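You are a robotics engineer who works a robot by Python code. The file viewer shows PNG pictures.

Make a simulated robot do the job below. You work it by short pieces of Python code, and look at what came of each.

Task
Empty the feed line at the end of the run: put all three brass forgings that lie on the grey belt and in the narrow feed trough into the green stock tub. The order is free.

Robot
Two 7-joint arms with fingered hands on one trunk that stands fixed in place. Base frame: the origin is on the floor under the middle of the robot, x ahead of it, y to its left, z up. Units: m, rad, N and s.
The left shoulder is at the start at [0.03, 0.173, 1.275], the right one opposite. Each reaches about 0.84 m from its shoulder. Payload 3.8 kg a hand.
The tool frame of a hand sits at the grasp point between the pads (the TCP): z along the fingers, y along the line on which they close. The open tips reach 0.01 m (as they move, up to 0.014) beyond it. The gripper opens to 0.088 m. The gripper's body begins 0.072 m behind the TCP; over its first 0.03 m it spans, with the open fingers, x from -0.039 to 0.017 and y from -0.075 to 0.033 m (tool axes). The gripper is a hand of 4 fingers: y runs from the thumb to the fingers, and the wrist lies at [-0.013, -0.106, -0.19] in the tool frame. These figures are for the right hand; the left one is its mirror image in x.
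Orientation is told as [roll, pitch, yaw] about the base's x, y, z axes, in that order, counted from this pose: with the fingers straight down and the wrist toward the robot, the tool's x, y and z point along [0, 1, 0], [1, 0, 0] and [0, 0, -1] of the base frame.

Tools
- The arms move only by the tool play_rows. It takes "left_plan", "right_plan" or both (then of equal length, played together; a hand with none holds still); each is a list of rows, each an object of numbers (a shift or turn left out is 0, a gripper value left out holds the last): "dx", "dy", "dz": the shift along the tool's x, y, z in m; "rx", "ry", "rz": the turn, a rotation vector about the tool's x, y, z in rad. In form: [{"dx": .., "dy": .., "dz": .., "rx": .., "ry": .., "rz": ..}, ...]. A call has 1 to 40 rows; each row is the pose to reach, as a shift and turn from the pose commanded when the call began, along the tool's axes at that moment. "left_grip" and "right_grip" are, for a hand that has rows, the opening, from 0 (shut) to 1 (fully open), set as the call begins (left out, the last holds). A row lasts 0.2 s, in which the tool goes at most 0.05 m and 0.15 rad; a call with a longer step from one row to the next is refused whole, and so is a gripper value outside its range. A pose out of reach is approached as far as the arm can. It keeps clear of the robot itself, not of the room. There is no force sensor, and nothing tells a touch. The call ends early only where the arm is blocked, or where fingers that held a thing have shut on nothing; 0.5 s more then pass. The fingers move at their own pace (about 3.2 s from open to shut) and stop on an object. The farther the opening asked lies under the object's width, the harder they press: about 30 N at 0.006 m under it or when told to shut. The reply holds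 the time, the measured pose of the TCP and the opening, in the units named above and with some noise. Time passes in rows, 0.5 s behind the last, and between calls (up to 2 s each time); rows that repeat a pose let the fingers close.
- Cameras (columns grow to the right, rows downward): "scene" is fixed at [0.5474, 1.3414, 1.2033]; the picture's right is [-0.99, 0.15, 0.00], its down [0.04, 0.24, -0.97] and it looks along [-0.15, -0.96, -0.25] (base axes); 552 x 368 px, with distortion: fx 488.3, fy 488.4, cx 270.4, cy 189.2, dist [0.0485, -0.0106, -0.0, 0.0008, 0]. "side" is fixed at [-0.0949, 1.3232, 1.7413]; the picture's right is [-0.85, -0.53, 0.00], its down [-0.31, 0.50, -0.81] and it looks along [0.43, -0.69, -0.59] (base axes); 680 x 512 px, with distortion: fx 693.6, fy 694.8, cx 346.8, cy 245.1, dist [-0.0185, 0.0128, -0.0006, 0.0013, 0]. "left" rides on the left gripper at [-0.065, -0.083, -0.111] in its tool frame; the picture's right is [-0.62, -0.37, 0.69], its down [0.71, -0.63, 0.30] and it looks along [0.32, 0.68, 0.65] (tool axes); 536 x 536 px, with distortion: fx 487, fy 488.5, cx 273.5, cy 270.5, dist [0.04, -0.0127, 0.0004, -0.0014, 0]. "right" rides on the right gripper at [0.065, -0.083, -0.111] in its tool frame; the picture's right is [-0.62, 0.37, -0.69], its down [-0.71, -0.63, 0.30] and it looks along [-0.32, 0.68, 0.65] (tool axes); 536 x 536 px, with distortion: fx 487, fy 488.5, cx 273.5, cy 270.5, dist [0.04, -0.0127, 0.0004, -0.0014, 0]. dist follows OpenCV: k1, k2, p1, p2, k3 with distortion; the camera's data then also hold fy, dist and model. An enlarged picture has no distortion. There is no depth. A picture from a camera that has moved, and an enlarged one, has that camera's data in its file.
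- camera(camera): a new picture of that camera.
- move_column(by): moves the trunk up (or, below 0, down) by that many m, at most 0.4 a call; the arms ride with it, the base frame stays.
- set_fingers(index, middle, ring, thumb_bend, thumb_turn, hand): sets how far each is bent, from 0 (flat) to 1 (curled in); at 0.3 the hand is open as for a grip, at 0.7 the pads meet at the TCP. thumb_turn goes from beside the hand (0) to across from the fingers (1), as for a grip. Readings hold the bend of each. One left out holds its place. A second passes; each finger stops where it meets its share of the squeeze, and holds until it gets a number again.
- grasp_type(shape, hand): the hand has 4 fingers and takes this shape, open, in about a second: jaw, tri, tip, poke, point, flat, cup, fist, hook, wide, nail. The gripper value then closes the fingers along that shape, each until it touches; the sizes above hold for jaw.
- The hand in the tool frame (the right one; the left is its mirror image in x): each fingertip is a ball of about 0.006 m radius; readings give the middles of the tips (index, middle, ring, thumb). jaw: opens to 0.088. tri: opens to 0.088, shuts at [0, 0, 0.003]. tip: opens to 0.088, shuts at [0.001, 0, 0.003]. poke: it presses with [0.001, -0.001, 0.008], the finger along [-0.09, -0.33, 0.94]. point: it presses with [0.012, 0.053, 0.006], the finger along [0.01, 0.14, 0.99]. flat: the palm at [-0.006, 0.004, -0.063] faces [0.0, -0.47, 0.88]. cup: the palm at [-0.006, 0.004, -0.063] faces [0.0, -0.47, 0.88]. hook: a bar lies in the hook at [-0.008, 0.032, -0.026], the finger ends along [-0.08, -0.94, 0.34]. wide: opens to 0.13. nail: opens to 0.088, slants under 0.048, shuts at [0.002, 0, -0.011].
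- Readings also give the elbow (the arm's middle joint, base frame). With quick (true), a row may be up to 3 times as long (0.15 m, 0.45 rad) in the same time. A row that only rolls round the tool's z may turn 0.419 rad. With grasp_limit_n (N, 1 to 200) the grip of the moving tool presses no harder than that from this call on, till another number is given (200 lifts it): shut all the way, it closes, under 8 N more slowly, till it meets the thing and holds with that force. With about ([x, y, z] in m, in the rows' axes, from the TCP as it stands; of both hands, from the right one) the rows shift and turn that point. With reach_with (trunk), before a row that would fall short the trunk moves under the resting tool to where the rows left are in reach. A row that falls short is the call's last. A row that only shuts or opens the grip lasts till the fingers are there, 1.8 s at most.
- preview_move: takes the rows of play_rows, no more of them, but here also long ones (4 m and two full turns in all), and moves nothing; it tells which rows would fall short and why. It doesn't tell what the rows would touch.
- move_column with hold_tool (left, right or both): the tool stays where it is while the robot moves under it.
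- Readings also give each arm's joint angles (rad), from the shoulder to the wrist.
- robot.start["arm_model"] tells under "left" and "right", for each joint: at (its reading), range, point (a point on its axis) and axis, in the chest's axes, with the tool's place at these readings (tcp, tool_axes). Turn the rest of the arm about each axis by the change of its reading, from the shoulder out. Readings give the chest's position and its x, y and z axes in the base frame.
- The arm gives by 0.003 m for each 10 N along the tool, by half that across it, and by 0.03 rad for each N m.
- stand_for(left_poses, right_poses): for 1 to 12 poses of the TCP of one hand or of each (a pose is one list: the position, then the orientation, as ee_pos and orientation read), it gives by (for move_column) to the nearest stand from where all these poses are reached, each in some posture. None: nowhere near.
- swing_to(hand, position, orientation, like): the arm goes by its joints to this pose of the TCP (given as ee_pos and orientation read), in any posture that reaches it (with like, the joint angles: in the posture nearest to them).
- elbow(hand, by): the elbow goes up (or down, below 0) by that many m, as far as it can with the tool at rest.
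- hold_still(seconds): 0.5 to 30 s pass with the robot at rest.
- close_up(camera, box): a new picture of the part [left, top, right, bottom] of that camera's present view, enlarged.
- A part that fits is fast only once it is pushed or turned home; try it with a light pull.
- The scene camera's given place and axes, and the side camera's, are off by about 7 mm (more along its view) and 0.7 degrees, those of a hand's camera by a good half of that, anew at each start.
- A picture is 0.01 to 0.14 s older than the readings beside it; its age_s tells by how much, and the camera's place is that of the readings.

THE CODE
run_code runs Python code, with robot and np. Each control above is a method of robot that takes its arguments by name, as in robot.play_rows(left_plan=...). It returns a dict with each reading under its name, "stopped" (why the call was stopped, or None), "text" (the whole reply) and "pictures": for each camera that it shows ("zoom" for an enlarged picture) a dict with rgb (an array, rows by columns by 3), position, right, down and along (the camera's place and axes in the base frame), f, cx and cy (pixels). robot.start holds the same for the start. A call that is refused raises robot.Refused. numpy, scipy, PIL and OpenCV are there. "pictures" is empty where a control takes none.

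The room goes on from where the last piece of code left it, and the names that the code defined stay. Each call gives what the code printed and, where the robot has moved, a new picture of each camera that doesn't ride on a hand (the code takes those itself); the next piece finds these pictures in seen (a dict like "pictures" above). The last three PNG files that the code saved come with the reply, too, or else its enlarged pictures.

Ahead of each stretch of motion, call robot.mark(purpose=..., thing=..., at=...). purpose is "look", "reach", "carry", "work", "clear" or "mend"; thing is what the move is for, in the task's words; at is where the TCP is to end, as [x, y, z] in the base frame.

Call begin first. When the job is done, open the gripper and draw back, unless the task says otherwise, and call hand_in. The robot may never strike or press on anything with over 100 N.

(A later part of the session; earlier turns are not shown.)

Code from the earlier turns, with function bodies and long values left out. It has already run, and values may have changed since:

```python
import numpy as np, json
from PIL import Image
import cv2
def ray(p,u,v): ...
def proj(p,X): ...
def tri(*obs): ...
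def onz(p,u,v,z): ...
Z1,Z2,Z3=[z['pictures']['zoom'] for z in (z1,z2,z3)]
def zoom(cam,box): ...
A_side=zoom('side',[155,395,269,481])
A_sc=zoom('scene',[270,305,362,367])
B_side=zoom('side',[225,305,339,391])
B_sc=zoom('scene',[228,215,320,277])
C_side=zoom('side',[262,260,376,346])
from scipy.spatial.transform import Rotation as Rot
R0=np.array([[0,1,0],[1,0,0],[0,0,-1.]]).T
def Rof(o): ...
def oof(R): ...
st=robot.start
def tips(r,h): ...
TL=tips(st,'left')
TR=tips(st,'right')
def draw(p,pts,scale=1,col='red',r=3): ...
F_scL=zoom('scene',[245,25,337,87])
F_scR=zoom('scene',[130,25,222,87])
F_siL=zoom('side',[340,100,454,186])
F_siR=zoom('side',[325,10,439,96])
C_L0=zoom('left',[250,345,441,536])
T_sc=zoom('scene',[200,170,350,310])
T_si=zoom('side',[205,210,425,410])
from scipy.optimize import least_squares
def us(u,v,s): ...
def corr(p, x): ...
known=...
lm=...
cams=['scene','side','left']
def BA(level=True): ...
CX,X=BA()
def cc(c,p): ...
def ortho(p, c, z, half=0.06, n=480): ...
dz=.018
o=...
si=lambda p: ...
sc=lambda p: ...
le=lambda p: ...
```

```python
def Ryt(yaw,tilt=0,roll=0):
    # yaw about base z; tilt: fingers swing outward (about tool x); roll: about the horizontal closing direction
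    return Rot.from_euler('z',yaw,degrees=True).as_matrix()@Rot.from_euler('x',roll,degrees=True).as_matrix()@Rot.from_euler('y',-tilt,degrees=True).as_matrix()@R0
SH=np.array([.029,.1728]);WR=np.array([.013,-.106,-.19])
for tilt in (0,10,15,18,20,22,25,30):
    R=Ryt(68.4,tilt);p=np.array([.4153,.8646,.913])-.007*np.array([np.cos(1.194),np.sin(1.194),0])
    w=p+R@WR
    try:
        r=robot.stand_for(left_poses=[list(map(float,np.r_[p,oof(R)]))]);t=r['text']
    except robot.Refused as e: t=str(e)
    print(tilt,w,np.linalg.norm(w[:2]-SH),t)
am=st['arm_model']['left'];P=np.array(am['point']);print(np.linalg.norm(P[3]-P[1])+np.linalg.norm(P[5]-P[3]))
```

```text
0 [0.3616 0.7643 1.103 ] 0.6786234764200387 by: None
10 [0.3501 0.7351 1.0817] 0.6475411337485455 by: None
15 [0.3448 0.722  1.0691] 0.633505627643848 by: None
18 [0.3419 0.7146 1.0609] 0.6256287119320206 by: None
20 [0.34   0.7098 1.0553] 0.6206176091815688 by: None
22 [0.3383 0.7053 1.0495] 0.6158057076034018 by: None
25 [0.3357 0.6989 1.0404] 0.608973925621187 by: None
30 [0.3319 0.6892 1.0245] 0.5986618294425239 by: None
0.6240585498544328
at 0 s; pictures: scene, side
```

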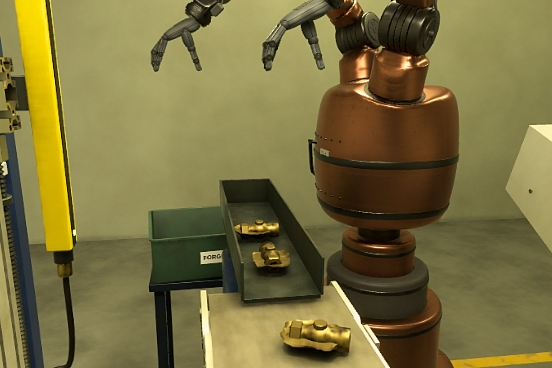

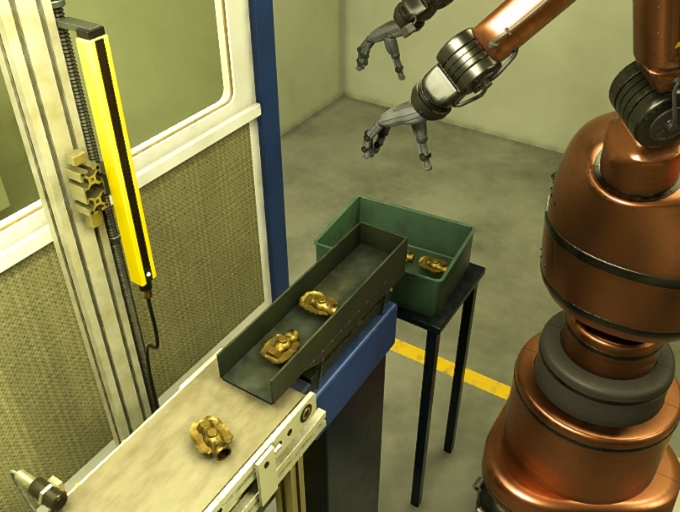

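```python
def fk(h,q,chest=(0,0,1.275),full=False):
    m=st['arm_model'][h];Rr=np.eye(3);t=np.zeros(3);pts=[]
    for i in range(7):
        a=np.array(m['axis'][i]);a=a/np.linalg.norm(a);p=np.array(m['point'][i])
        pts.append(Rr@p+t+chest)
        Ri=Rot.from_rotvec(a*(q[i]-m['at'][i])).as_matrix()
        t=t+Rr@(p-Ri@p);Rr=Rr@Ri
    p=Rr@np.array(m['tcp'])+t+chest;R=Rr@np.array(m['tool_axes']).T
    return (p,R,np.array(pts)) if full else (p,R)
def ik(h,p,R,q0,cz):
    rg=np.array(st['arm_model'][h]['range']);q0=np.array(q0)
    def f(q):
        a,b=fk(h,q,(0,0,cz));return np.r_[(a-p)*100,Rot.from_matrix(b@R.T).as_rotvec()*20,(q-q0)*.02]
    s=least_squares(f,np.clip(q0,rg[:,0]+.01,rg[:,1]-.01),bounds=(rg[:,0],rg[:,1]));return s.x,np.linalg.norm(s.fun[:6])/100
def row(p0,Rr0,p,R):
    d=Rr0.T@(np.array(p)-p0);r=Rot.from_matrix(Rr0.T@R).as_rotvec()
    return dict(zip(('dx','dy','dz','rx','ry','rz'),map(float,np.r_[d,r])))
pL=np.array(st['left_ee_pos']);RL=Rof([0,0,0])
pA=np.array([.4153,.8646,.913])-.007*np.array([np.cos(1.194),np.sin(1.194),0])
for tilt in (20,25,30,40,50,60):
    R=Ryt(68.4,tilt)
    print(tilt,ik('left',pA,R,st['left_joint angles'],1.075),robot.stand_for(left_poses=[list(map(float,np.r_[pA,oof(R)]))])['text'])
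    print(robot.preview_move(left_plan=[row(pL,RL,pA,R)])['text'])
for n,p,R in (('C',[.443,.5385,.918],Ryt(90)),('B',[.438,.663,.918],Ryt(90)),('B0',[.438,.663,.918],Ryt(0)),('tub',[.5,.17,.715],Ryt(0))):
    print(n,robot.stand_for(left_poses=[list(map(float,np.r_[p,oof(R)]))])['text'],ik('left',np.array(p),R,st['left_joint angles'],1.075))
```

```text
20 (array([ 1.1638,  1.1322,  0.6834,  0.446 ,  1.7074, -0.4842, -2.4183]), np.float64(6.400541657654362e-06)) by: None
left hand would fall short: row 1 (row 1: the arm is stretched; short by 0.04 m and 0.087 rad; the last pose is in reach with the trunk moved by -0.15 m; with reach_with the robot looks for a place from which the rows are in reach)
left fingertips at the last pose, as now bent (base frame): [[0.434, 0.901, 0.928], [0.421, 0.907, 0.928], [0.408, 0.911, 0.931], [0.395, 0.816, 0.896]]
25 (array([ 1.1248,  1.0219,  0.3111,  0.6628,  1.5586, -0.3068, -1.9147]), np.float64(3.6583986745350792e-06)) by: None
left hand would fall short: row 1 (row 1: the arm is stretched; short by 0.031 m and 0.07 rad; the last pose is in reach with the trunk moved by -0.1 m; with reach_with the robot looks for a place from which the rows are in reach)
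left fingertips at the last pose, as now bent (base frame): [[0.433, 0.899, 0.932], [0.421, 0.906, 0.932], [0.407, 0.91, 0.935], [0.395, 0.817, 0.892]]
30 (array([ 1.008 ,  0.979 , -0.0545,  0.7827,  1.0451, -0.2104, -1.1028]), np.float64(1.0399848844658607e-06)) by: None
left hand would fall short: row 1 (row 1: the arm is stretched; short by 0.027 m and 0.07 rad; the last pose is in reach with the trunk moved by -0.1 m; with reach_with the robot looks for a place from which the rows are in reach)
left fingertips at the last pose, as now bent (base frame): [[0.432, 0.898, 0.936], [0.42, 0.904, 0.936], [0.406, 0.908, 0.939], [0.396, 0.819, 0.888]]
40 (array([ 1.115 ,  0.9827,  0.1875,  0.9124,  0.3849, -0.476 , -0.6496]), np.float64(7.201314602071816e-07)) by: -0.2
left hand would fall short: row 1 (row 1: the arm is stretched; short by 0.024 m and 0.07 rad; the last pose is in reach with the trunk moved by -0.1 m; with reach_with the robot looks for a place from which the rows are in reach)
left fingertips at the last pose, as now bent (base frame): [[0.431, 0.893, 0.944], [0.418, 0.9, 0.943], [0.405, 0.903, 0.946], [0.398, 0.824, 0.881]]
50 (array([ 1.1104,  1.0282,  0.152 ,  0.9466,  0.1655, -0.6964, -0.4249]), np.float64(8.123178178300318e-07)) by: -0.2
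left hand would fall short: row 1 (row 1: the arm is stretched; short by 0.03 m and 0.087 rad; the last pose is in reach with the trunk moved by -0.1 m; with reach_with the robot looks for a place from which the rows are in reach)
left fingertips at the last pose, as now bent (base frame): [[0.429, 0.888, 0.95], [0.416, 0.894, 0.95], [0.402, 0.897, 0.952], [0.4, 0.83, 0.875]]
60 (array([ 1.0528,  1.5423,  0.1645,  0.0349,  0.0523, -0.5149, -0.3811]), np.float64(0.029939040292427773)) by: -0.2
left hand would fall short: row 1 (row 1: the arm is stretched; short by 0.041 m and 0.122 rad; the last pose is in reach with the trunk moved by -0.1 m; with reach_with the robot looks for a place from which the rows are in reach)
left fingertips at the last pose, as now bent (base frame): [[0.426, 0.882, 0.955], [0.414, 0.888, 0.955], [0.4, 0.891, 0.957], [0.403, 0.837, 0.87]]
C by: -0.1 (array([ 0.5774,  0.5451,  0.0716,  1.6242,  1.8244, -0.8855, -1.2292]), np.float64(7.607441267137762e-07))
B by: -0.1 (array([ 0.8571,  0.7096,  0.2372,  1.1982,  1.8983, -0.8809, -1.6214]), np.float64(1.215557289237429e-06))
B0 by: -0.1 (array([ 0.9482,  0.7787, -0.0918,  0.9194,  0.5659,  0.8804, -1.3505]), np.float64(1.1128768566442284e-06))
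tub by: -0.1 (array([ 0.4172,  1.0657,  0.2698,  1.9699,  0.4418, -0.673 , -0.9516]), np.float64(5.573811634142872e-07))
at 0 s; pictures: scene, side
```

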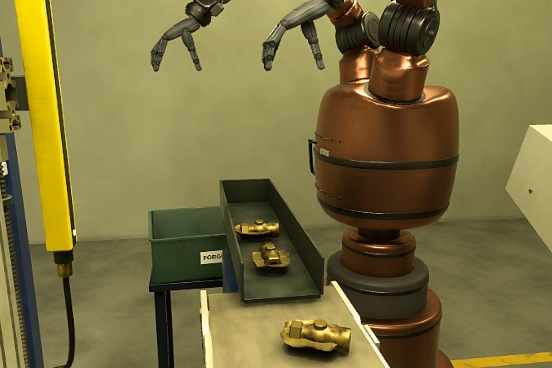

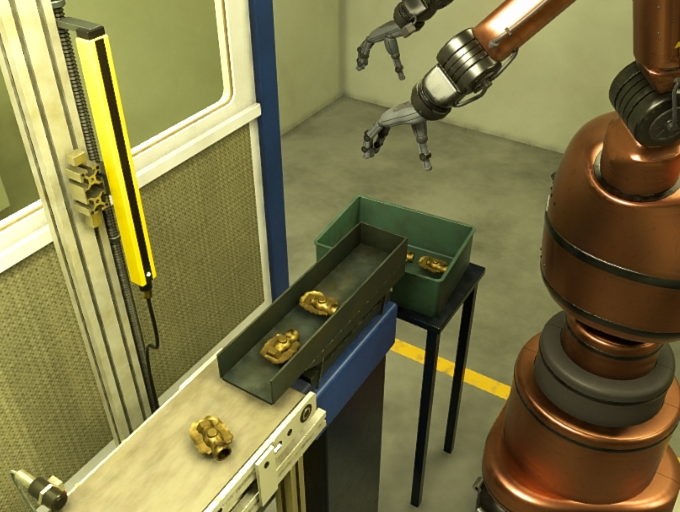

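```python
from scipy.spatial.transform import Slerp
from scipy.ndimage import gaussian_filter1d
CMD={'left':[np.array([.3572,.4240,1.1932]),R0.copy()],'right':[np.array([.5745,.1074,1.1848]),R0.copy()]}
def path(way,v=.04,w=.125,blend=.0,endslow=True):
    # way: list of (p,R[,speed factor]); returns poses per row, eased at both ends, corners rounded
    Ps=np.array([a[0] for a in way]);Rs=Rot.from_matrix([a[1] for a in way])
    T=[0]
    for i in range(1,len(way)):
        k=way[i][2] if len(way[i])>2 else 1
        T.append(T[-1]+max(np.linalg.norm(Ps[i]-Ps[i-1])/v,(Rs[i]*Rs[i-1].inv()).magnitude()/w,1e-3)/k)
    sg=max(blend,.5);pad=2*sg
    n=int(np.ceil(T[-1]+2*pad));t=np.linspace(-pad,T[-1]+pad,n*20+1);tc=np.clip(t,0,T[-1])
    P=np.stack([np.interp(tc,T,Ps[:,k]) for k in range(3)],1);Q=Slerp(T,Rs)(tc).as_quat()
    for i in range(1,len(Q)):
        if Q[i]@Q[i-1]<0:Q[i]*=-1
    s=sg/(t[1]-t[0])
    P=gaussian_filter1d(P,s,axis=0,mode='nearest',truncate=2);Q=gaussian_filter1d(Q,s,axis=0,mode='nearest',truncate=2)
    out=[(P[i],Rot.from_quat(Q[i]).as_matrix()) for i in range(20,len(t),20)]
    out[-1]=(Ps[-1],Rs[-1].as_matrix());return out
def rows(h,poses): return [row(*CMD[h],p,R) for p,R in poses]
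def brief(r,h='left'):
    print('t',r['time_s'],'stopped',r['stopped'])
    for k in ('ee_pos','orientation','opening','bend','fingertips','joint angles','elbow'): print(' ',k,r[h+'_'+k])
    print('  chest',r['chest position'])
def play(left=None,right=None,**kw):
    global LAST
    if left and right:
        n=max(len(left),len(right));left=left+[left[-1]]*(n-len(left));right=right+[right[-1]]*(n-len(right))
    if left: kw['left_plan']=rows('left',left)
    if right: kw['right_plan']=rows('right',right)
    LAST=r=robot.play_rows(**kw)
    for h,pl in (('left',left),('right',right)):
        if pl:
            CMD[h]=[np.array(pl[-1][0]),pl[-1][1]];brief(r,h)
    if r['stopped'] or 'short' in r['text']: print(r['text'])
    return r
pl=path([CMD['left'],(np.array([.444,.5385,1.193]),Ryt(90))]);pr=path([CMD['right'],(np.array([.39,-.15,1.22]),Ryt(60))],v=.028)
print(len(pl),len(pr))
print(robot.preview_move(left_plan=rows('left',pl),right_plan=rows('right',pr+[pr[-1]]*(len(pl)-len(pr))))['text'])
q,e=ik('right',*pr[-1],st['right_joint angles'],1.275);print(q,e,fk('right',q,full=True)[2])
```

```text
15 14
every row is in reach
left fingertips at the last pose, as now bent (base frame): [[0.449, 0.588, 1.191], [0.435, 0.589, 1.19], [0.421, 0.589, 1.193], [0.444, 0.489, 1.192]]
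right fingertips at the last pose, as now bent (base frame): [[0.41, -0.105, 1.218], [0.423, -0.111, 1.217], [0.435, -0.118, 1.22], [0.365, -0.193, 1.219]]
[ 0.0959  0.1051  0.0227  2.1676  0.4196  0.6144 -1.4908] 2.198390245274536e-06 [[ 0.0297 -0.1194  1.1267]
 [ 0.0297 -0.1736  1.2752]
 [ 0.0397 -0.2075  1.3652]
 [ 0.0985 -0.2878  1.5709]
 [ 0.1939 -0.2825  1.5363]
 [ 0.3481 -0.248   1.4099]
 [ 0.3691 -0.2116  1.354 ]]
at 0 s; pictures: scene, side
```

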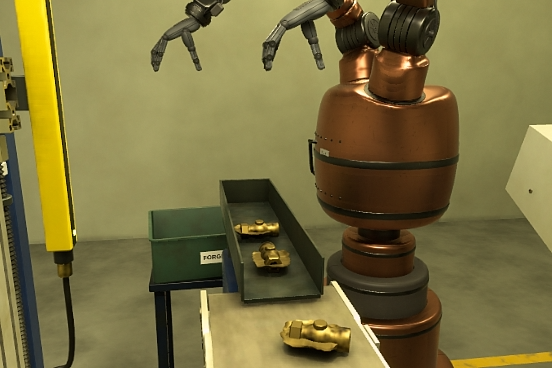

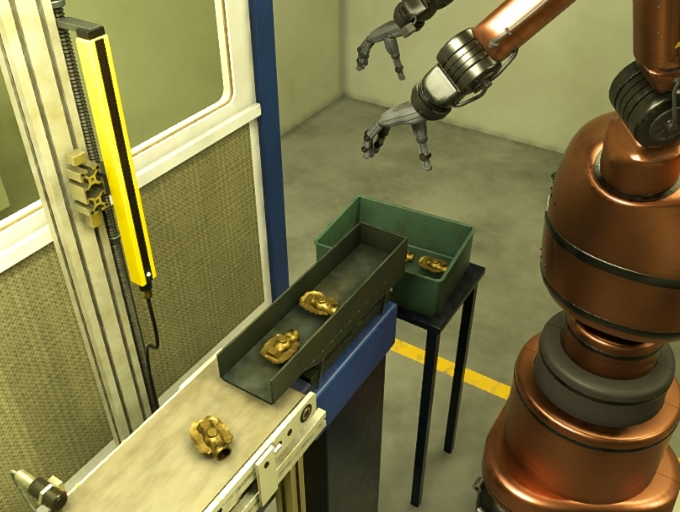

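```python
robot.mark(purpose='reach',thing='brass forging lying across the feed trough',at=[.444,.5385,.919])
r1=play(pl,pr,left_grip=.82)
L1=robot.camera(camera='left')['pictures']['left'];Rr1=robot.camera(camera='right')['pictures']['right']
if not r1['stopped']:
    r2=robot.move_column(by=-.2);brief(r2);brief(r2,'right')
    for h in CMD: CMD[h][0]=CMD[h][0]+[0,0,-.2]
L2=robot.camera(camera='left')['pictures']['left'];Rr2=robot.camera(camera='right')['pictures']['right']
pts=[X[k] for k in X]
Image.fromarray(np.vstack([np.hstack([np.array(draw(le(L1),pts)),np.array(draw(le(L2),pts))]),np.hstack([np.array(draw(Rr1,pts)),np.array(draw(Rr2,pts))])])).save('h.png')
```

```text
t 3.5 stopped None
  ee_pos [0.4446, 0.5384, 1.1928]
  orientation [0.0, 0.001, 1.572]
  opening 0.0705
  bend [0.37, 0.38, 0.37, 0.38, 0.98]
  fingertips [[-0.0048, 0.0421, 0.003], [0.0089, 0.0424, 0.0028], [0.0233, 0.0421, 0.0], [-0.0007, -0.0426, 0.0016]]
  joint angles [0.066, 0.478, -0.572, 1.566, -0.864, 0.791, 1.569]
  elbow [0.2017, 0.2947, 1.523]
  chest [-0.0009, -0.0009, 1.2754]
t 3.5 stopped None
  ee_pos [0.39, -0.151, 1.22]
  orientation [-0.003, -0.004, 1.046]
  opening 0.0876
  bend [0.3, 0.3, 0.3, 0.3, 0.97]
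  fingertips [[0.0051, 0.0492, 0.0013], [-0.0088, 0.0493, 0.0032], [-0.0225, 0.0502, 0.0002], [-0.0004, -0.05, 0.0016]]
  joint angles [1.248, 0.323, 1.337, 2.169, -0.185, 0.576, -0.941]
  elbow [0.0995, -0.3641, 1.5249]
  chest [-0.0009, -0.0009, 1.2754]
t 6.6 stopped None
  ee_pos [0.4441, 0.5385, 0.9937]
  orientation [0.0, -0.001, 1.57]
  opening 0.0705
  bend [0.37, 0.38, 0.37, 0.38, 0.98]
  fingertips [[-0.0048, 0.0421, 0.003], [0.0089, 0.0424, 0.0028], [0.0233, 0.0421, 0.0], [-0.0007, -0.0426, 0.0016]]
  joint angles [0.056, 0.48, -0.586, 1.564, -0.855, 0.787, 1.562]
  elbow [0.2042, 0.2935, 1.3204]
  chest [0.0001, -0.0002, 1.0756]
t 6.6 stopped None
  ee_pos [0.3898, -0.1496, 1.0204]
  orientation [-0.003, -0.002, 1.046]
  opening 0.0876
  bend [0.3, 0.3, 0.3, 0.3, 0.97]
  fingertips [[0.0051, 0.0492, 0.0013], [-0.0088, 0.0493, 0.0032], [-0.0225, 0.0502, 0.0002], [-0.0004, -0.05, 0.0016]]
  joint angles [1.239, 0.319, 1.33, 2.168, -0.182, 0.576, -0.941]
  elbow [0.0971, -0.364, 1.3276]
  chest [0.0001, -0.0002, 1.0756]
at 7 s; pictures: scene, side, h.png
```

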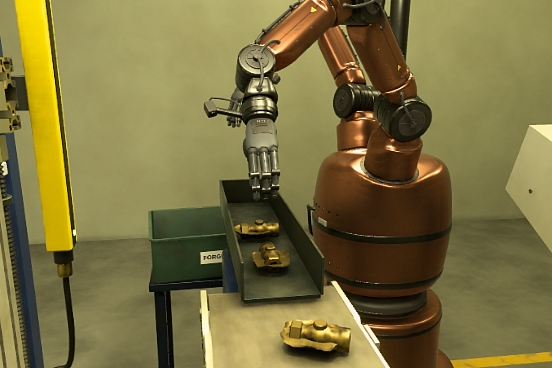

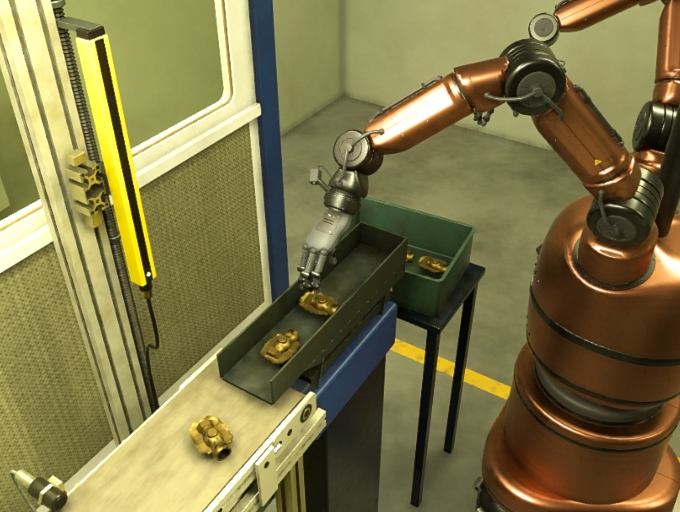

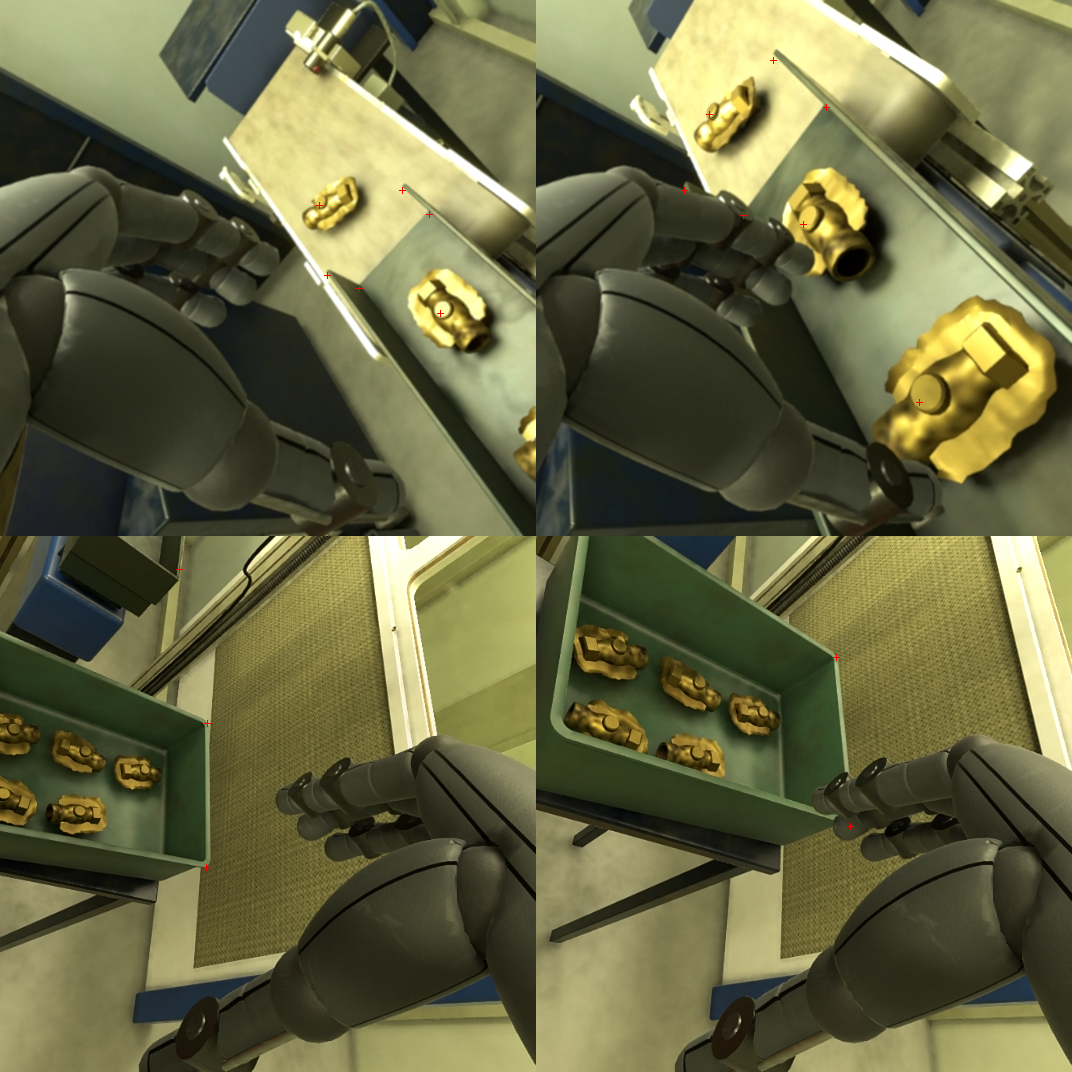

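```python
draw(L2,[],2).save('l2.png');draw(L1,[],2).save('l1.png')
a=Image.fromarray(Rr1['rgb']).crop((0,80,240,360)).resize((720,840),Image.LANCZOS);b=Image.fromarray(Rr2['rgb']).crop((0,20,330,300)).resize((990,840),Image.LANCZOS)
Image.fromarray(np.hstack([np.array(a),np.array(b)])).save('r.png')
for p in (L1,L2,robot.camera(camera='left')['pictures']['left']): print({k:v for k,v in p.items() if k in ('position','right','down','along')})
```

```text
{'position': array([0.5086, 0.4568, 1.3052]), 'right': array([ 0.6195, -0.3695, -0.6926]), 'down': array([-0.7151, -0.6296, -0.3037]), 'along': array([-0.3239,  0.6834, -0.6542])}
{'position': array([0.5094, 0.4558, 1.1062]), 'right': array([ 0.6205, -0.3706, -0.6912]), 'down': array([-0.715 , -0.6295, -0.3043]), 'along': array([-0.3222,  0.683 , -0.6555])}
{'position': array([0.5094, 0.4558, 1.1062]), 'right': array([ 0.6205, -0.3706, -0.6912]), 'down': array([-0.715 , -0.6295, -0.3043]), 'along': array([-0.3222,  0.683 , -0.6555])}
at 7 s; pictures: l2.png, l1.png, r.png
```

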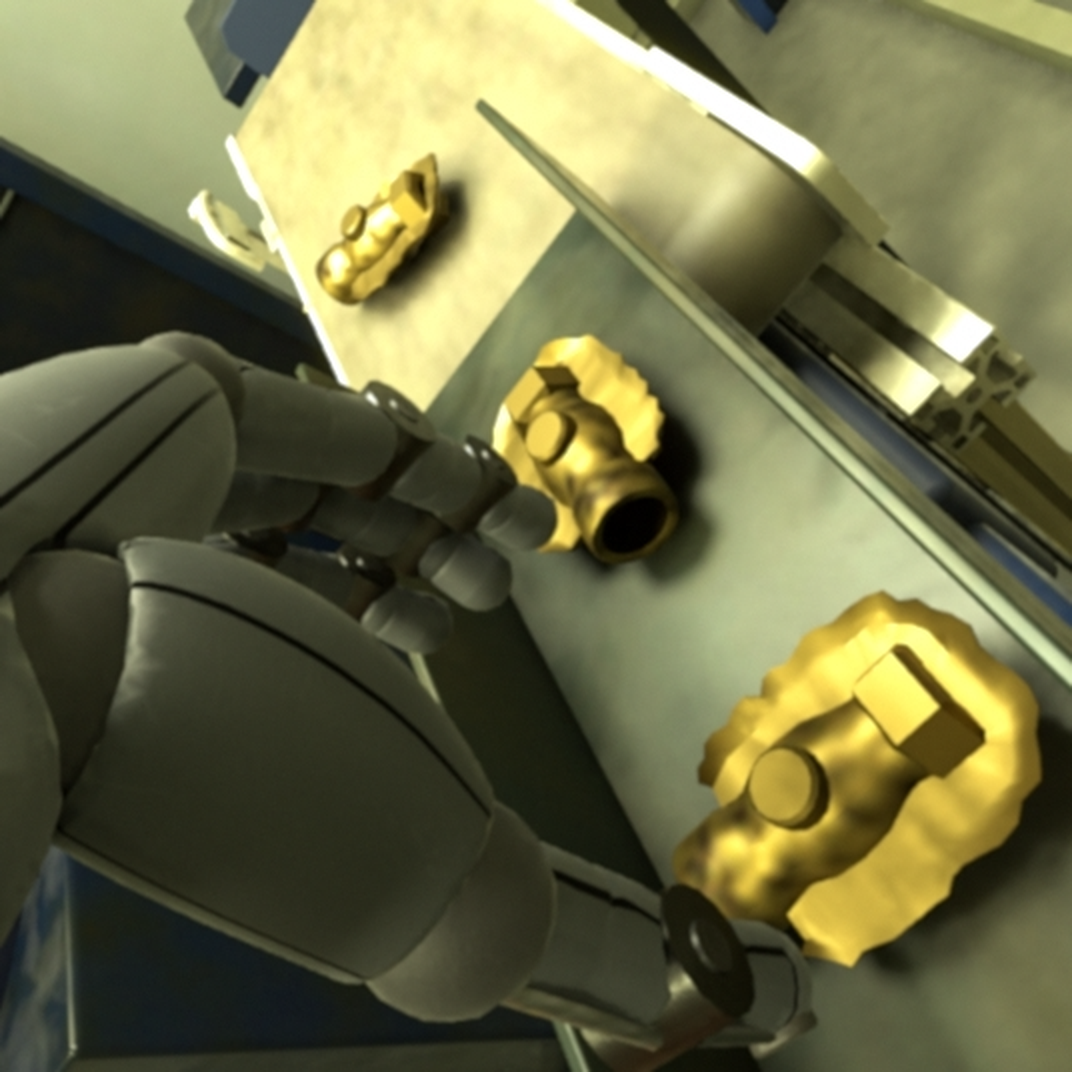

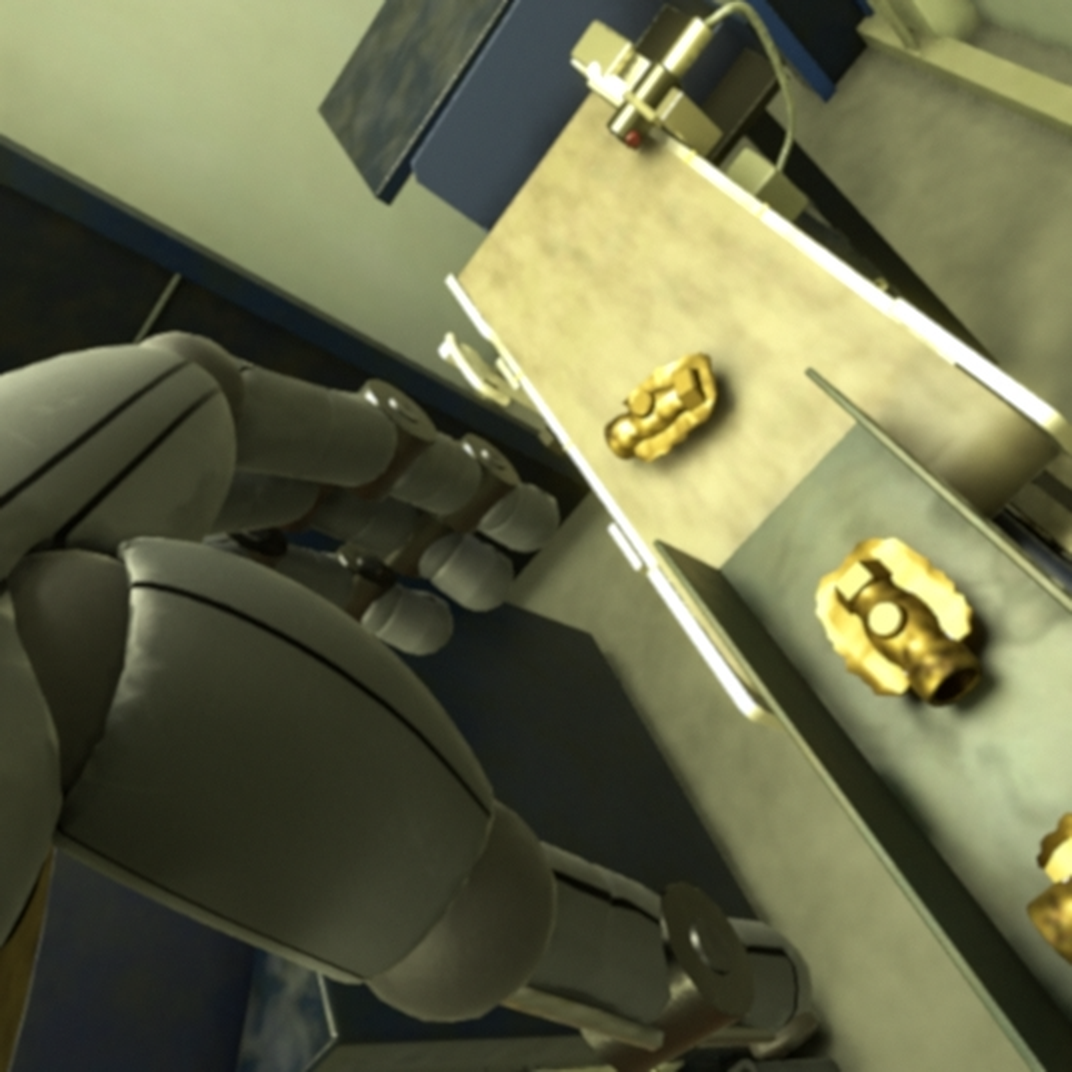

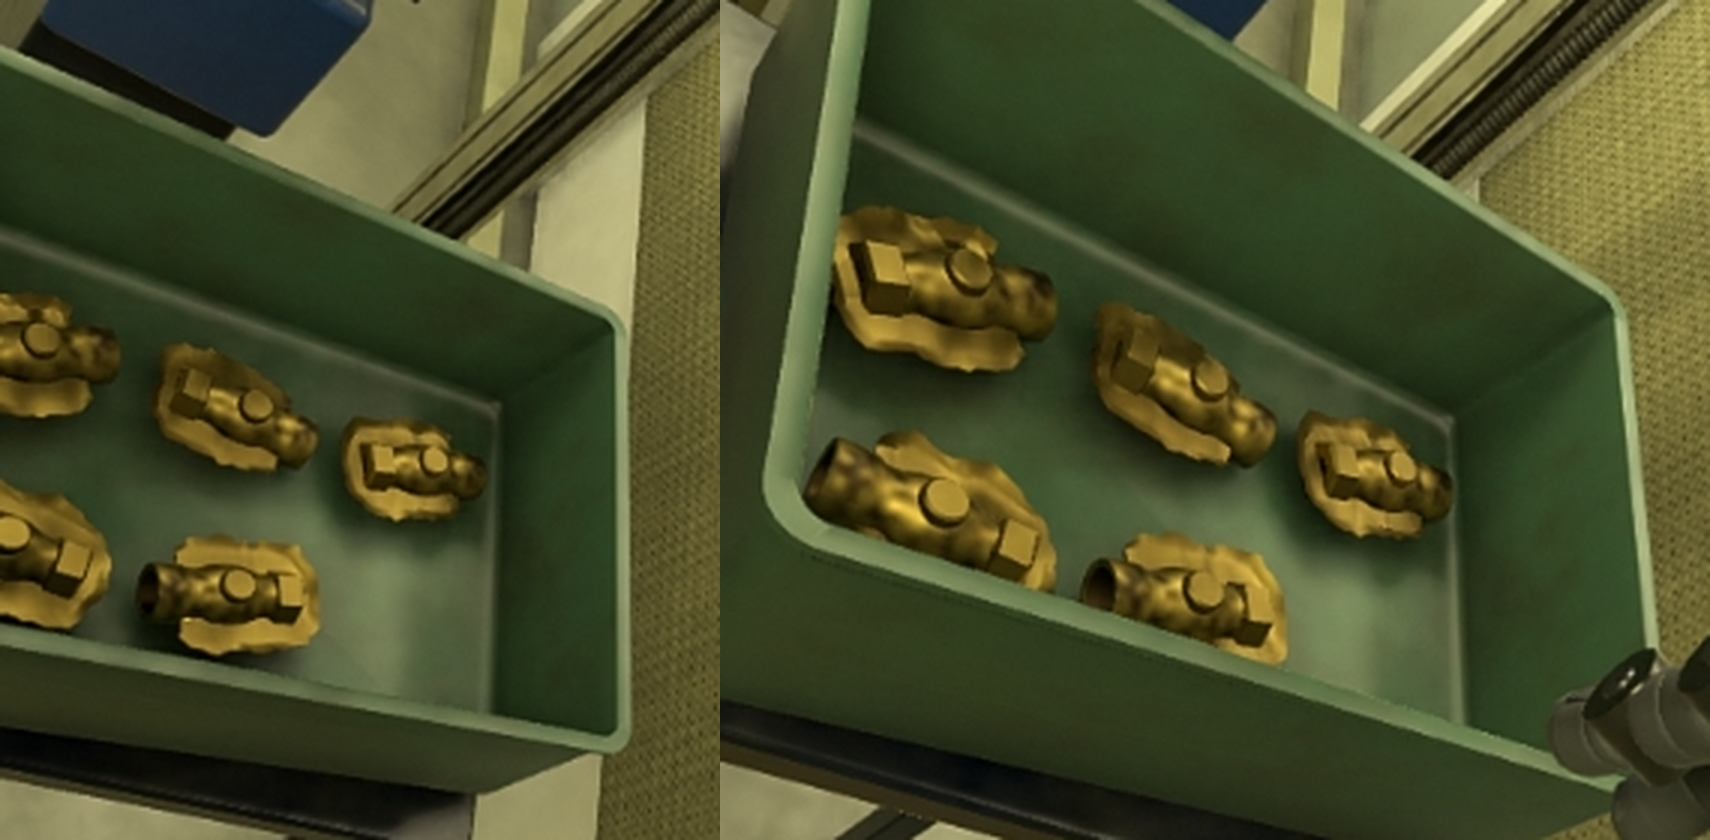

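```python
cams=['scene','side','left','right']
def u1(u,v): a=us(u,v,3);return (a[0],a[1]+80)
def u2(u,v): a=us(u-720,v,3);return (a[0],a[1]+20)
lm['A']+=[('left',L2,us(351,220,2)),('left',L1,us(639,401,2))]
lm['B']+=[('left',L2,us(547,435,2)),('left',L1,us(886,618,2))]
lm['C']+=[('left',L2,us(783,786,2))]
lm['t_near_far']+=[('left',L2,us(480,103,2)),('left',L1,us(810,372,2))]
lm['t_near_robot']+=[('left',L1,us(658,543,2))]
lm['floor_robot']+=[('left',L1,us(722,569,2))]
T2=tips(r2,'left')
known+=[('left',L2,us(524,519,2),T2[0]),('left',L2,us(478,576,2),T2[1]),('left',L2,us(421,622,2),T2[2])]
Z4=zoom('side',[375,215,489,301])
lm['S1']=[('right',Rr1,u1(40,340)),('right',Rr2,u2(968,268))]
lm['S2']=[('right',Rr1,u1(257,406)),('right',Rr2,u2(1212,378))]
lm['S3']=[('right',Rr1,u1(436,460)),('right',Rr2,u2(1403,467))]
lm['S4']=[('right',Rr1,u1(10,534)),('right',Rr2,u2(946,498)),('side',Z3,(449,273))]
lm['S5']=[('right',Rr1,u1(239,584)),('right',Rr2,u2(1205,589))]
lm['tub_fn']+=[('right',Rr1,u1(622,320)),('right',Rr2,u2(1618,298))]
lm['tub_ff']+=[('right',Rr1,u1(624,747))]
lm['tub_rf']=[('right',Rr2,u2(776,528)),('side',Z3,(567,172))]
CX,X=BA()
ri=lambda p:cc('right',p)
for n in 'ABC':
    print(n,[(c,np.round((proj(cc(c,p),X[n])[0]-uv)*np.linalg.norm(X[n]-p['position'])/p['f']*1000,1)) for c,p,uv in lm[n]])
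zs=np.mean([X['S%d'%i][2] for i in range(1,6)])
Image.fromarray(np.hstack([ortho(ri(Rr1),[.5,.125],zs-.018,.2,640),ortho(ri(Rr2),[.5,.125],zs-.018,.2,640)])).save('tub.png')
Image.fromarray(np.hstack([ortho(ri(Rr1),[.5,.125],X['tub_rf'][2],.2,640),ortho(ri(Rr2),[.5,.125],X['tub_rf'][2],.2,640)])).save('tub2.png')
Image.fromarray(np.hstack([ortho(le(L1),X['A'],X['A'][2]-dz),ortho(le(L1),X['B'],X['B'][2]-dz),ortho(le(L2),X['C'],X['C'][2]-dz)])).save('o.png')
```

```text
cost 123914.21318811715 85
{'scene': array([ 0.1997, -0.0287,  0.1699, -0.0263, -0.2526,  0.1019]), 'side': array([ 0.0686,  0.2748,  0.3771,  0.3265, -0.0666,  0.0062]), 'left': array([-0.0377, -0.0045,  0.0589, -0.1673,  0.0161, -0.1459]), 'right': array([0.3417, 0.7955, 0.9483, 0.3945, 0.648 , 0.9672])}
A [0.3417 0.7955 0.9483] [0.0006 0.0008 0.0008]
B [0.3945 0.648  0.9672] [0.0004 0.0004 0.0006]
C [0.4151 0.5498 0.9768] [0.0004 0.0003 0.0006]
t_near_far [0.4184 0.7248 0.9819] [0.0007 0.001  0.0009]
t_near_robot [0.333  0.7258 0.9801] [0.0008 0.001  0.0009]
t_end_far [0.5174 0.2955 0.9917] [0.0016 0.0031 0.001 ]
t_end_robot [0.418  0.326  0.9901] [0.0013 0.003  0.001 ]
floor_far [0.4293 0.7015 0.9363] [0.0014 0.0021 0.0016]
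floor_robot [0.3414 0.7197 0.942 ] [0.0008 0.001  0.001 ]
tub_fn [ 1.1541 -0.5881  0.5852] [0.0028 0.0022 0.0015]
tub_ff [ 1.0758 -0.6203  0.7452] [0.0028 0.0029 0.002 ]
S1 [1.9848 0.1636 0.6998] [0.0043 0.0047 0.0011]
S2 [1.9966 0.012  0.6786] [0.0051 0.0042 0.0011]
S3 [ 2.0027 -0.101   0.6624] [0.0057 0.0037 0.0011]
S4 [ 1.0263 -0.8271  0.5999] [0.0018 0.002  0.001 ]
S5 [ 1.9755 -0.023   0.5823] [0.0053 0.0043 0.001 ]
tub_rf [ 0.9242 -1.0224  0.544 ] [0.003  0.0039 0.0022]
A [('side', array([6.1, 7.6])), ('scene', array([1.5, 1.3])), ('left', array([-18.3,  -5.2])), ('left', array([ 9.3, 17.7]))]
B [('side', array([-9.1,  9.2])), ('scene', array([2.5, 5.9])), ('left', array([ 6.3, -6.3])), ('left', array([-13.9,  -7.1])), ('left', array([0. , 4.5]))]
C [('side', array([-10.9,   6.4])), ('scene', array([ 2.2, -3.4])), ('left', array([ 2.3, -5.1])), ('left', array([-8.1,  5.2]))]
at 7 s; pictures: tub.png, tub2.png, o.png
```

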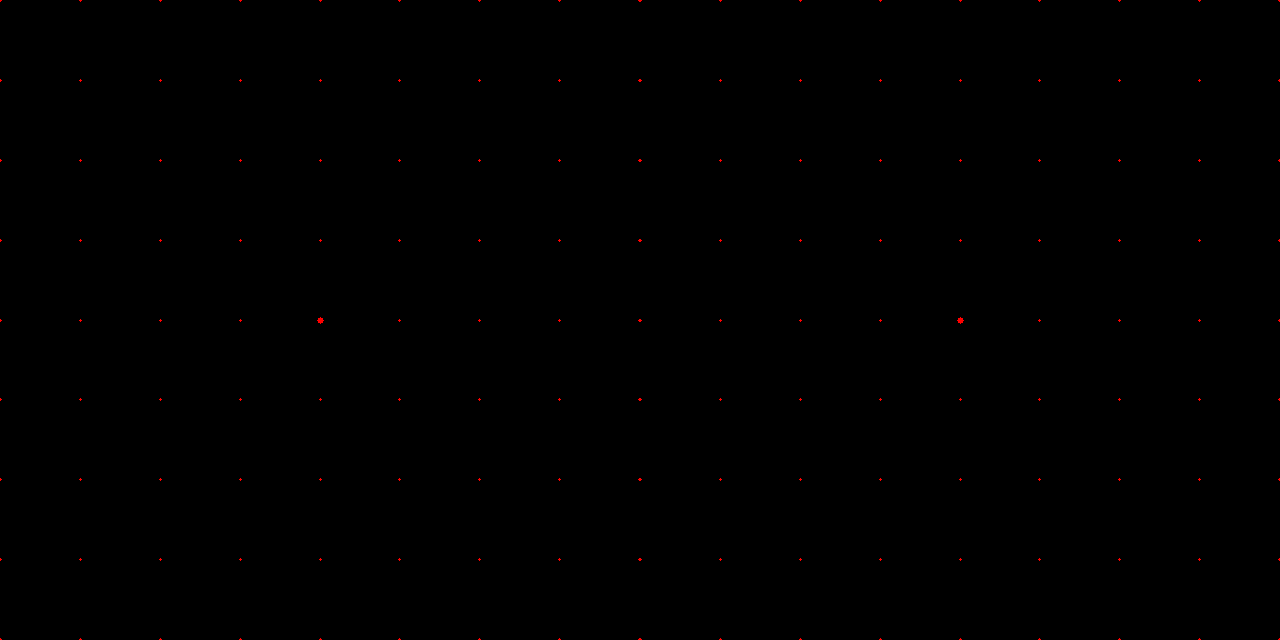

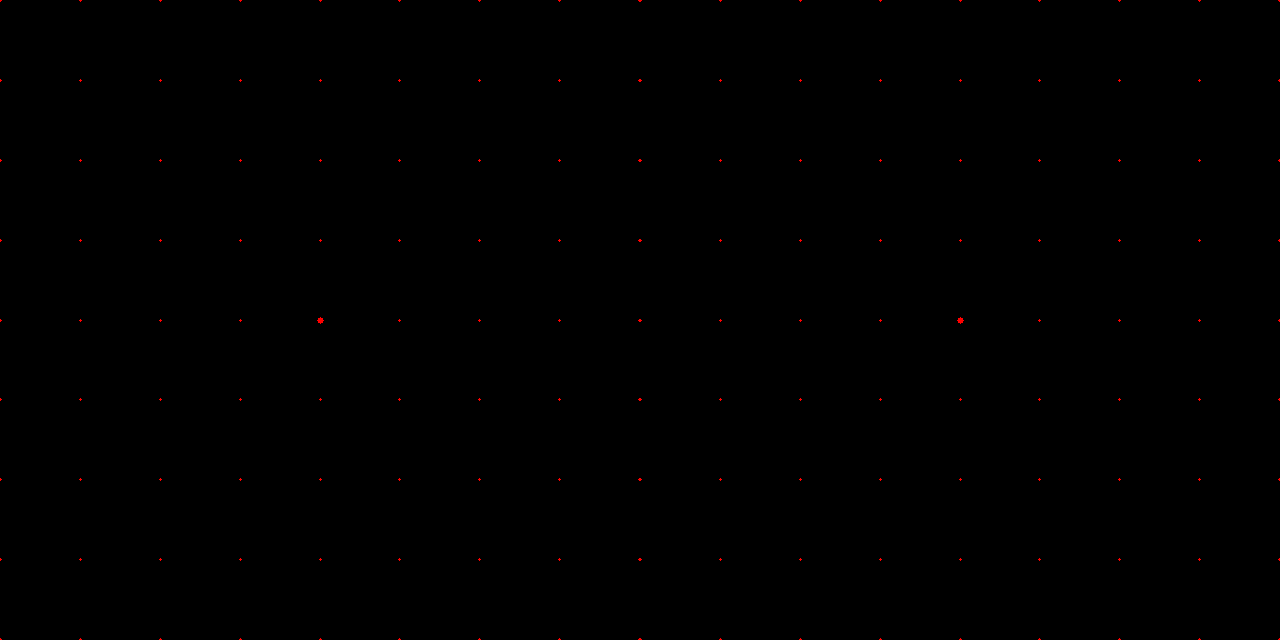

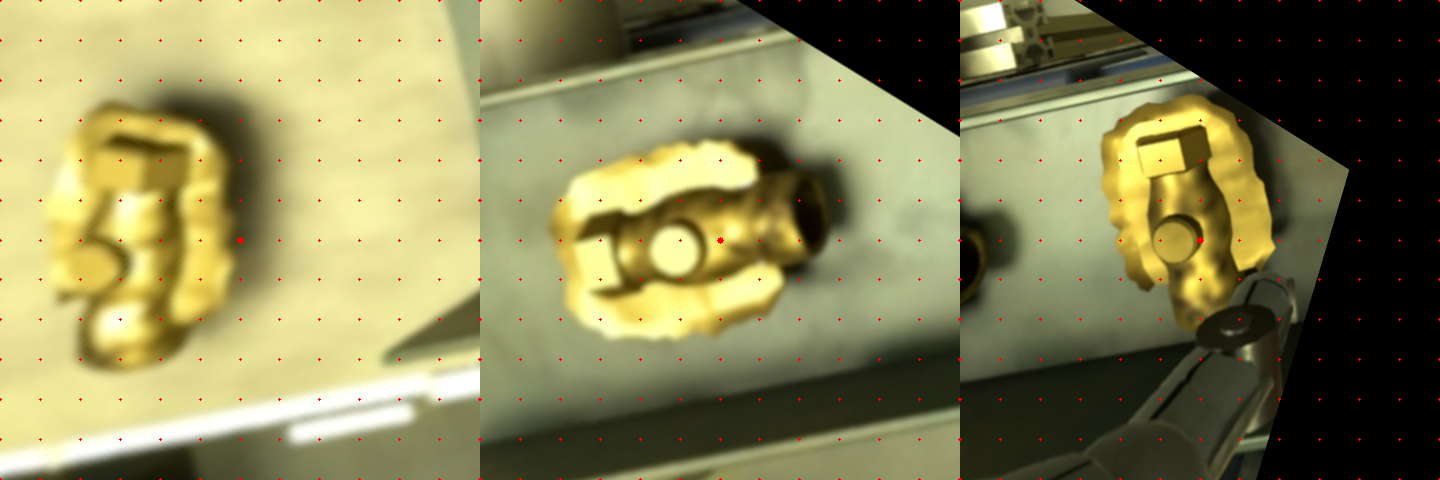

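```python
def BA():
    names=list(lm);N=6*len(cams)
    X0=np.array([tri(*[(p,*uv) for c,p,uv in lm[n]])[0] for n in names])
    def res(x):
        cx={c:x[6*i:6*i+6] for i,c in enumerate(cams)}
        X=dict(zip(names,x[N:].reshape(-1,3)));r=[]
        for c in cams:
            k=.55 if c in('left','right') else 1
            r+=list(cx[c][:3]/(np.array([.004,.004,.008])*k))+list(cx[c][3:]/(np.radians(.45)*k))
        for c,p,uv,P in known:
            q=corr(p,cx[c]);d=np.linalg.norm(P-p['position'])
            r+=list((proj(q,P)[0]-uv)*d/p['f']/.001)
        for n,P0 in zip(names,X0):
            for c,p,uv in lm[n]:
                q=corr(p,cx[c]);d=np.linalg.norm(P0-p['position'])
                r+=list((proj(q,X[n])[0]-uv)*d/p['f']/(.003 if n.startswith('tub') else .0006 if n in 'ABC' else .001))
        r+=[(X['t_near_far'][2]-X['t_near_robot'][2])/.001,(X['t_end_far'][2]-X['t_end_robot'][2])/.001]
        return np.array(r)
    s=least_squares(res,np.r_[np.zeros(N),X0.ravel()],x_scale=.01)
    sd=np.sqrt(np.diag(np.linalg.inv(s.jac.T@s.jac)))
    CX={c:s.x[6*i:6*i+6] for i,c in enumerate(cams)};X=dict(zip(names,s.x[N:].reshape(-1,3)))
    print('cost',s.cost,len(s.fun)-len(s.x));print(CX)
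    for i,n in enumerate(names): print(n,X[n],sd[N+3*i:N+3+3*i])
    return CX,X
CX,X=BA()
for n in 'ABC':
    print(n,[(c,np.round((proj(cc(c,p),X[n])[0]-uv)*np.linalg.norm(X[n]-p['position'])/p['f']*1000,1)) for c,p,uv in lm[n]])
zs=np.mean([X['S%d'%i][2] for i in range(1,6)])
Image.fromarray(np.hstack([ortho(ri(Rr1),[.5,.125],zs-.018,.2,640),ortho(ri(Rr2),[.5,.125],zs-.018,.2,640)])).save('tub.png')
Image.fromarray(np.hstack([ortho(ri(Rr1),[.5,.125],X['tub_rf'][2],.2,640),ortho(ri(Rr2),[.5,.125],X['tub_rf'][2],.2,640)])).save('tub2.png')
Image.fromarray(np.hstack([ortho(le(L1),X['A'],X['A'][2]-dz),ortho(le(L1),X['B'],X['B'][2]-dz),ortho(le(L2),X['C'],X['C'][2]-dz)])).save('o.png')
```

```text
cost 26.718105250846868 79
{'scene': array([-0.0027,  0.0023,  0.0038, -0.004 ,  0.007 , -0.0022]), 'side': array([ 0.0021, -0.0067, -0.0131, -0.001 ,  0.0012, -0.0048]), 'left': array([-0.0013,  0.0039,  0.0068,  0.0057,  0.0053,  0.0022]), 'right': array([-0.0016, -0.    , -0.0013,  0.0019,  0.0003,  0.0019])}
A [0.4168 0.8691 0.9239] [0.0008 0.001  0.0011]
B [0.4396 0.6614 0.934 ] [0.0005 0.0005 0.0008]
C [0.4391 0.5405 0.934 ] [0.0005 0.0005 0.0008]
t_near_far [0.4918 0.7637 0.9547] [0.0008 0.001  0.001 ]
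t_near_robot [0.3861 0.7618 0.9546] [0.0008 0.001  0.0011]
t_end_far [0.4916 0.3198 0.9558] [0.001  0.002  0.0011]
t_end_robot [0.3858 0.3189 0.9559] [0.0009 0.002  0.0012]
floor_far [0.4894 0.7638 0.9023] [0.0011 0.0016 0.0016]
floor_robot [0.3884 0.7628 0.9024] [0.0008 0.001  0.0012]
tub_fn [0.6496 0.2577 0.8069] [0.0021 0.0033 0.0025]
tub_ff [0.6685 0.0291 0.8062] [0.0023 0.0035 0.0027]
S1 [0.4094 0.1618 0.736 ] [0.0022 0.005  0.0057]
S2 [0.5003 0.1697 0.7371] [0.0029 0.005  0.0056]
S3 [0.5935 0.1808 0.733 ] [0.0036 0.005  0.0055]
S4 [0.4191 0.0779 0.7298] [0.0015 0.0022 0.002 ]
S5 [0.5086 0.083  0.7351] [0.0031 0.0045 0.0062]
tub_rf [0.3598 0.0018 0.806 ] [0.0023 0.0032 0.0033]
A [('side', array([-0.2,  0.3])), ('scene', array([ 0.4, -0.1])), ('left', array([-0.7, -0.7])), ('left', array([1.1, 0.8]))]
B [('side', array([0. , 0.5])), ('scene', array([-0.2, -0.1])), ('left', array([ 0.1, -0.5])), ('left', array([-0.5, -0.1])), ('left', array([-0.1,  0.3]))]
C [('side', array([ 0.1, -0.2])), ('scene', array([-0.3,  0.3])), ('left', array([ 0.3, -0.2])), ('left', array([-0.5, -0.1]))]
at 7 s; pictures: tub.png, tub2.png, o.png
```

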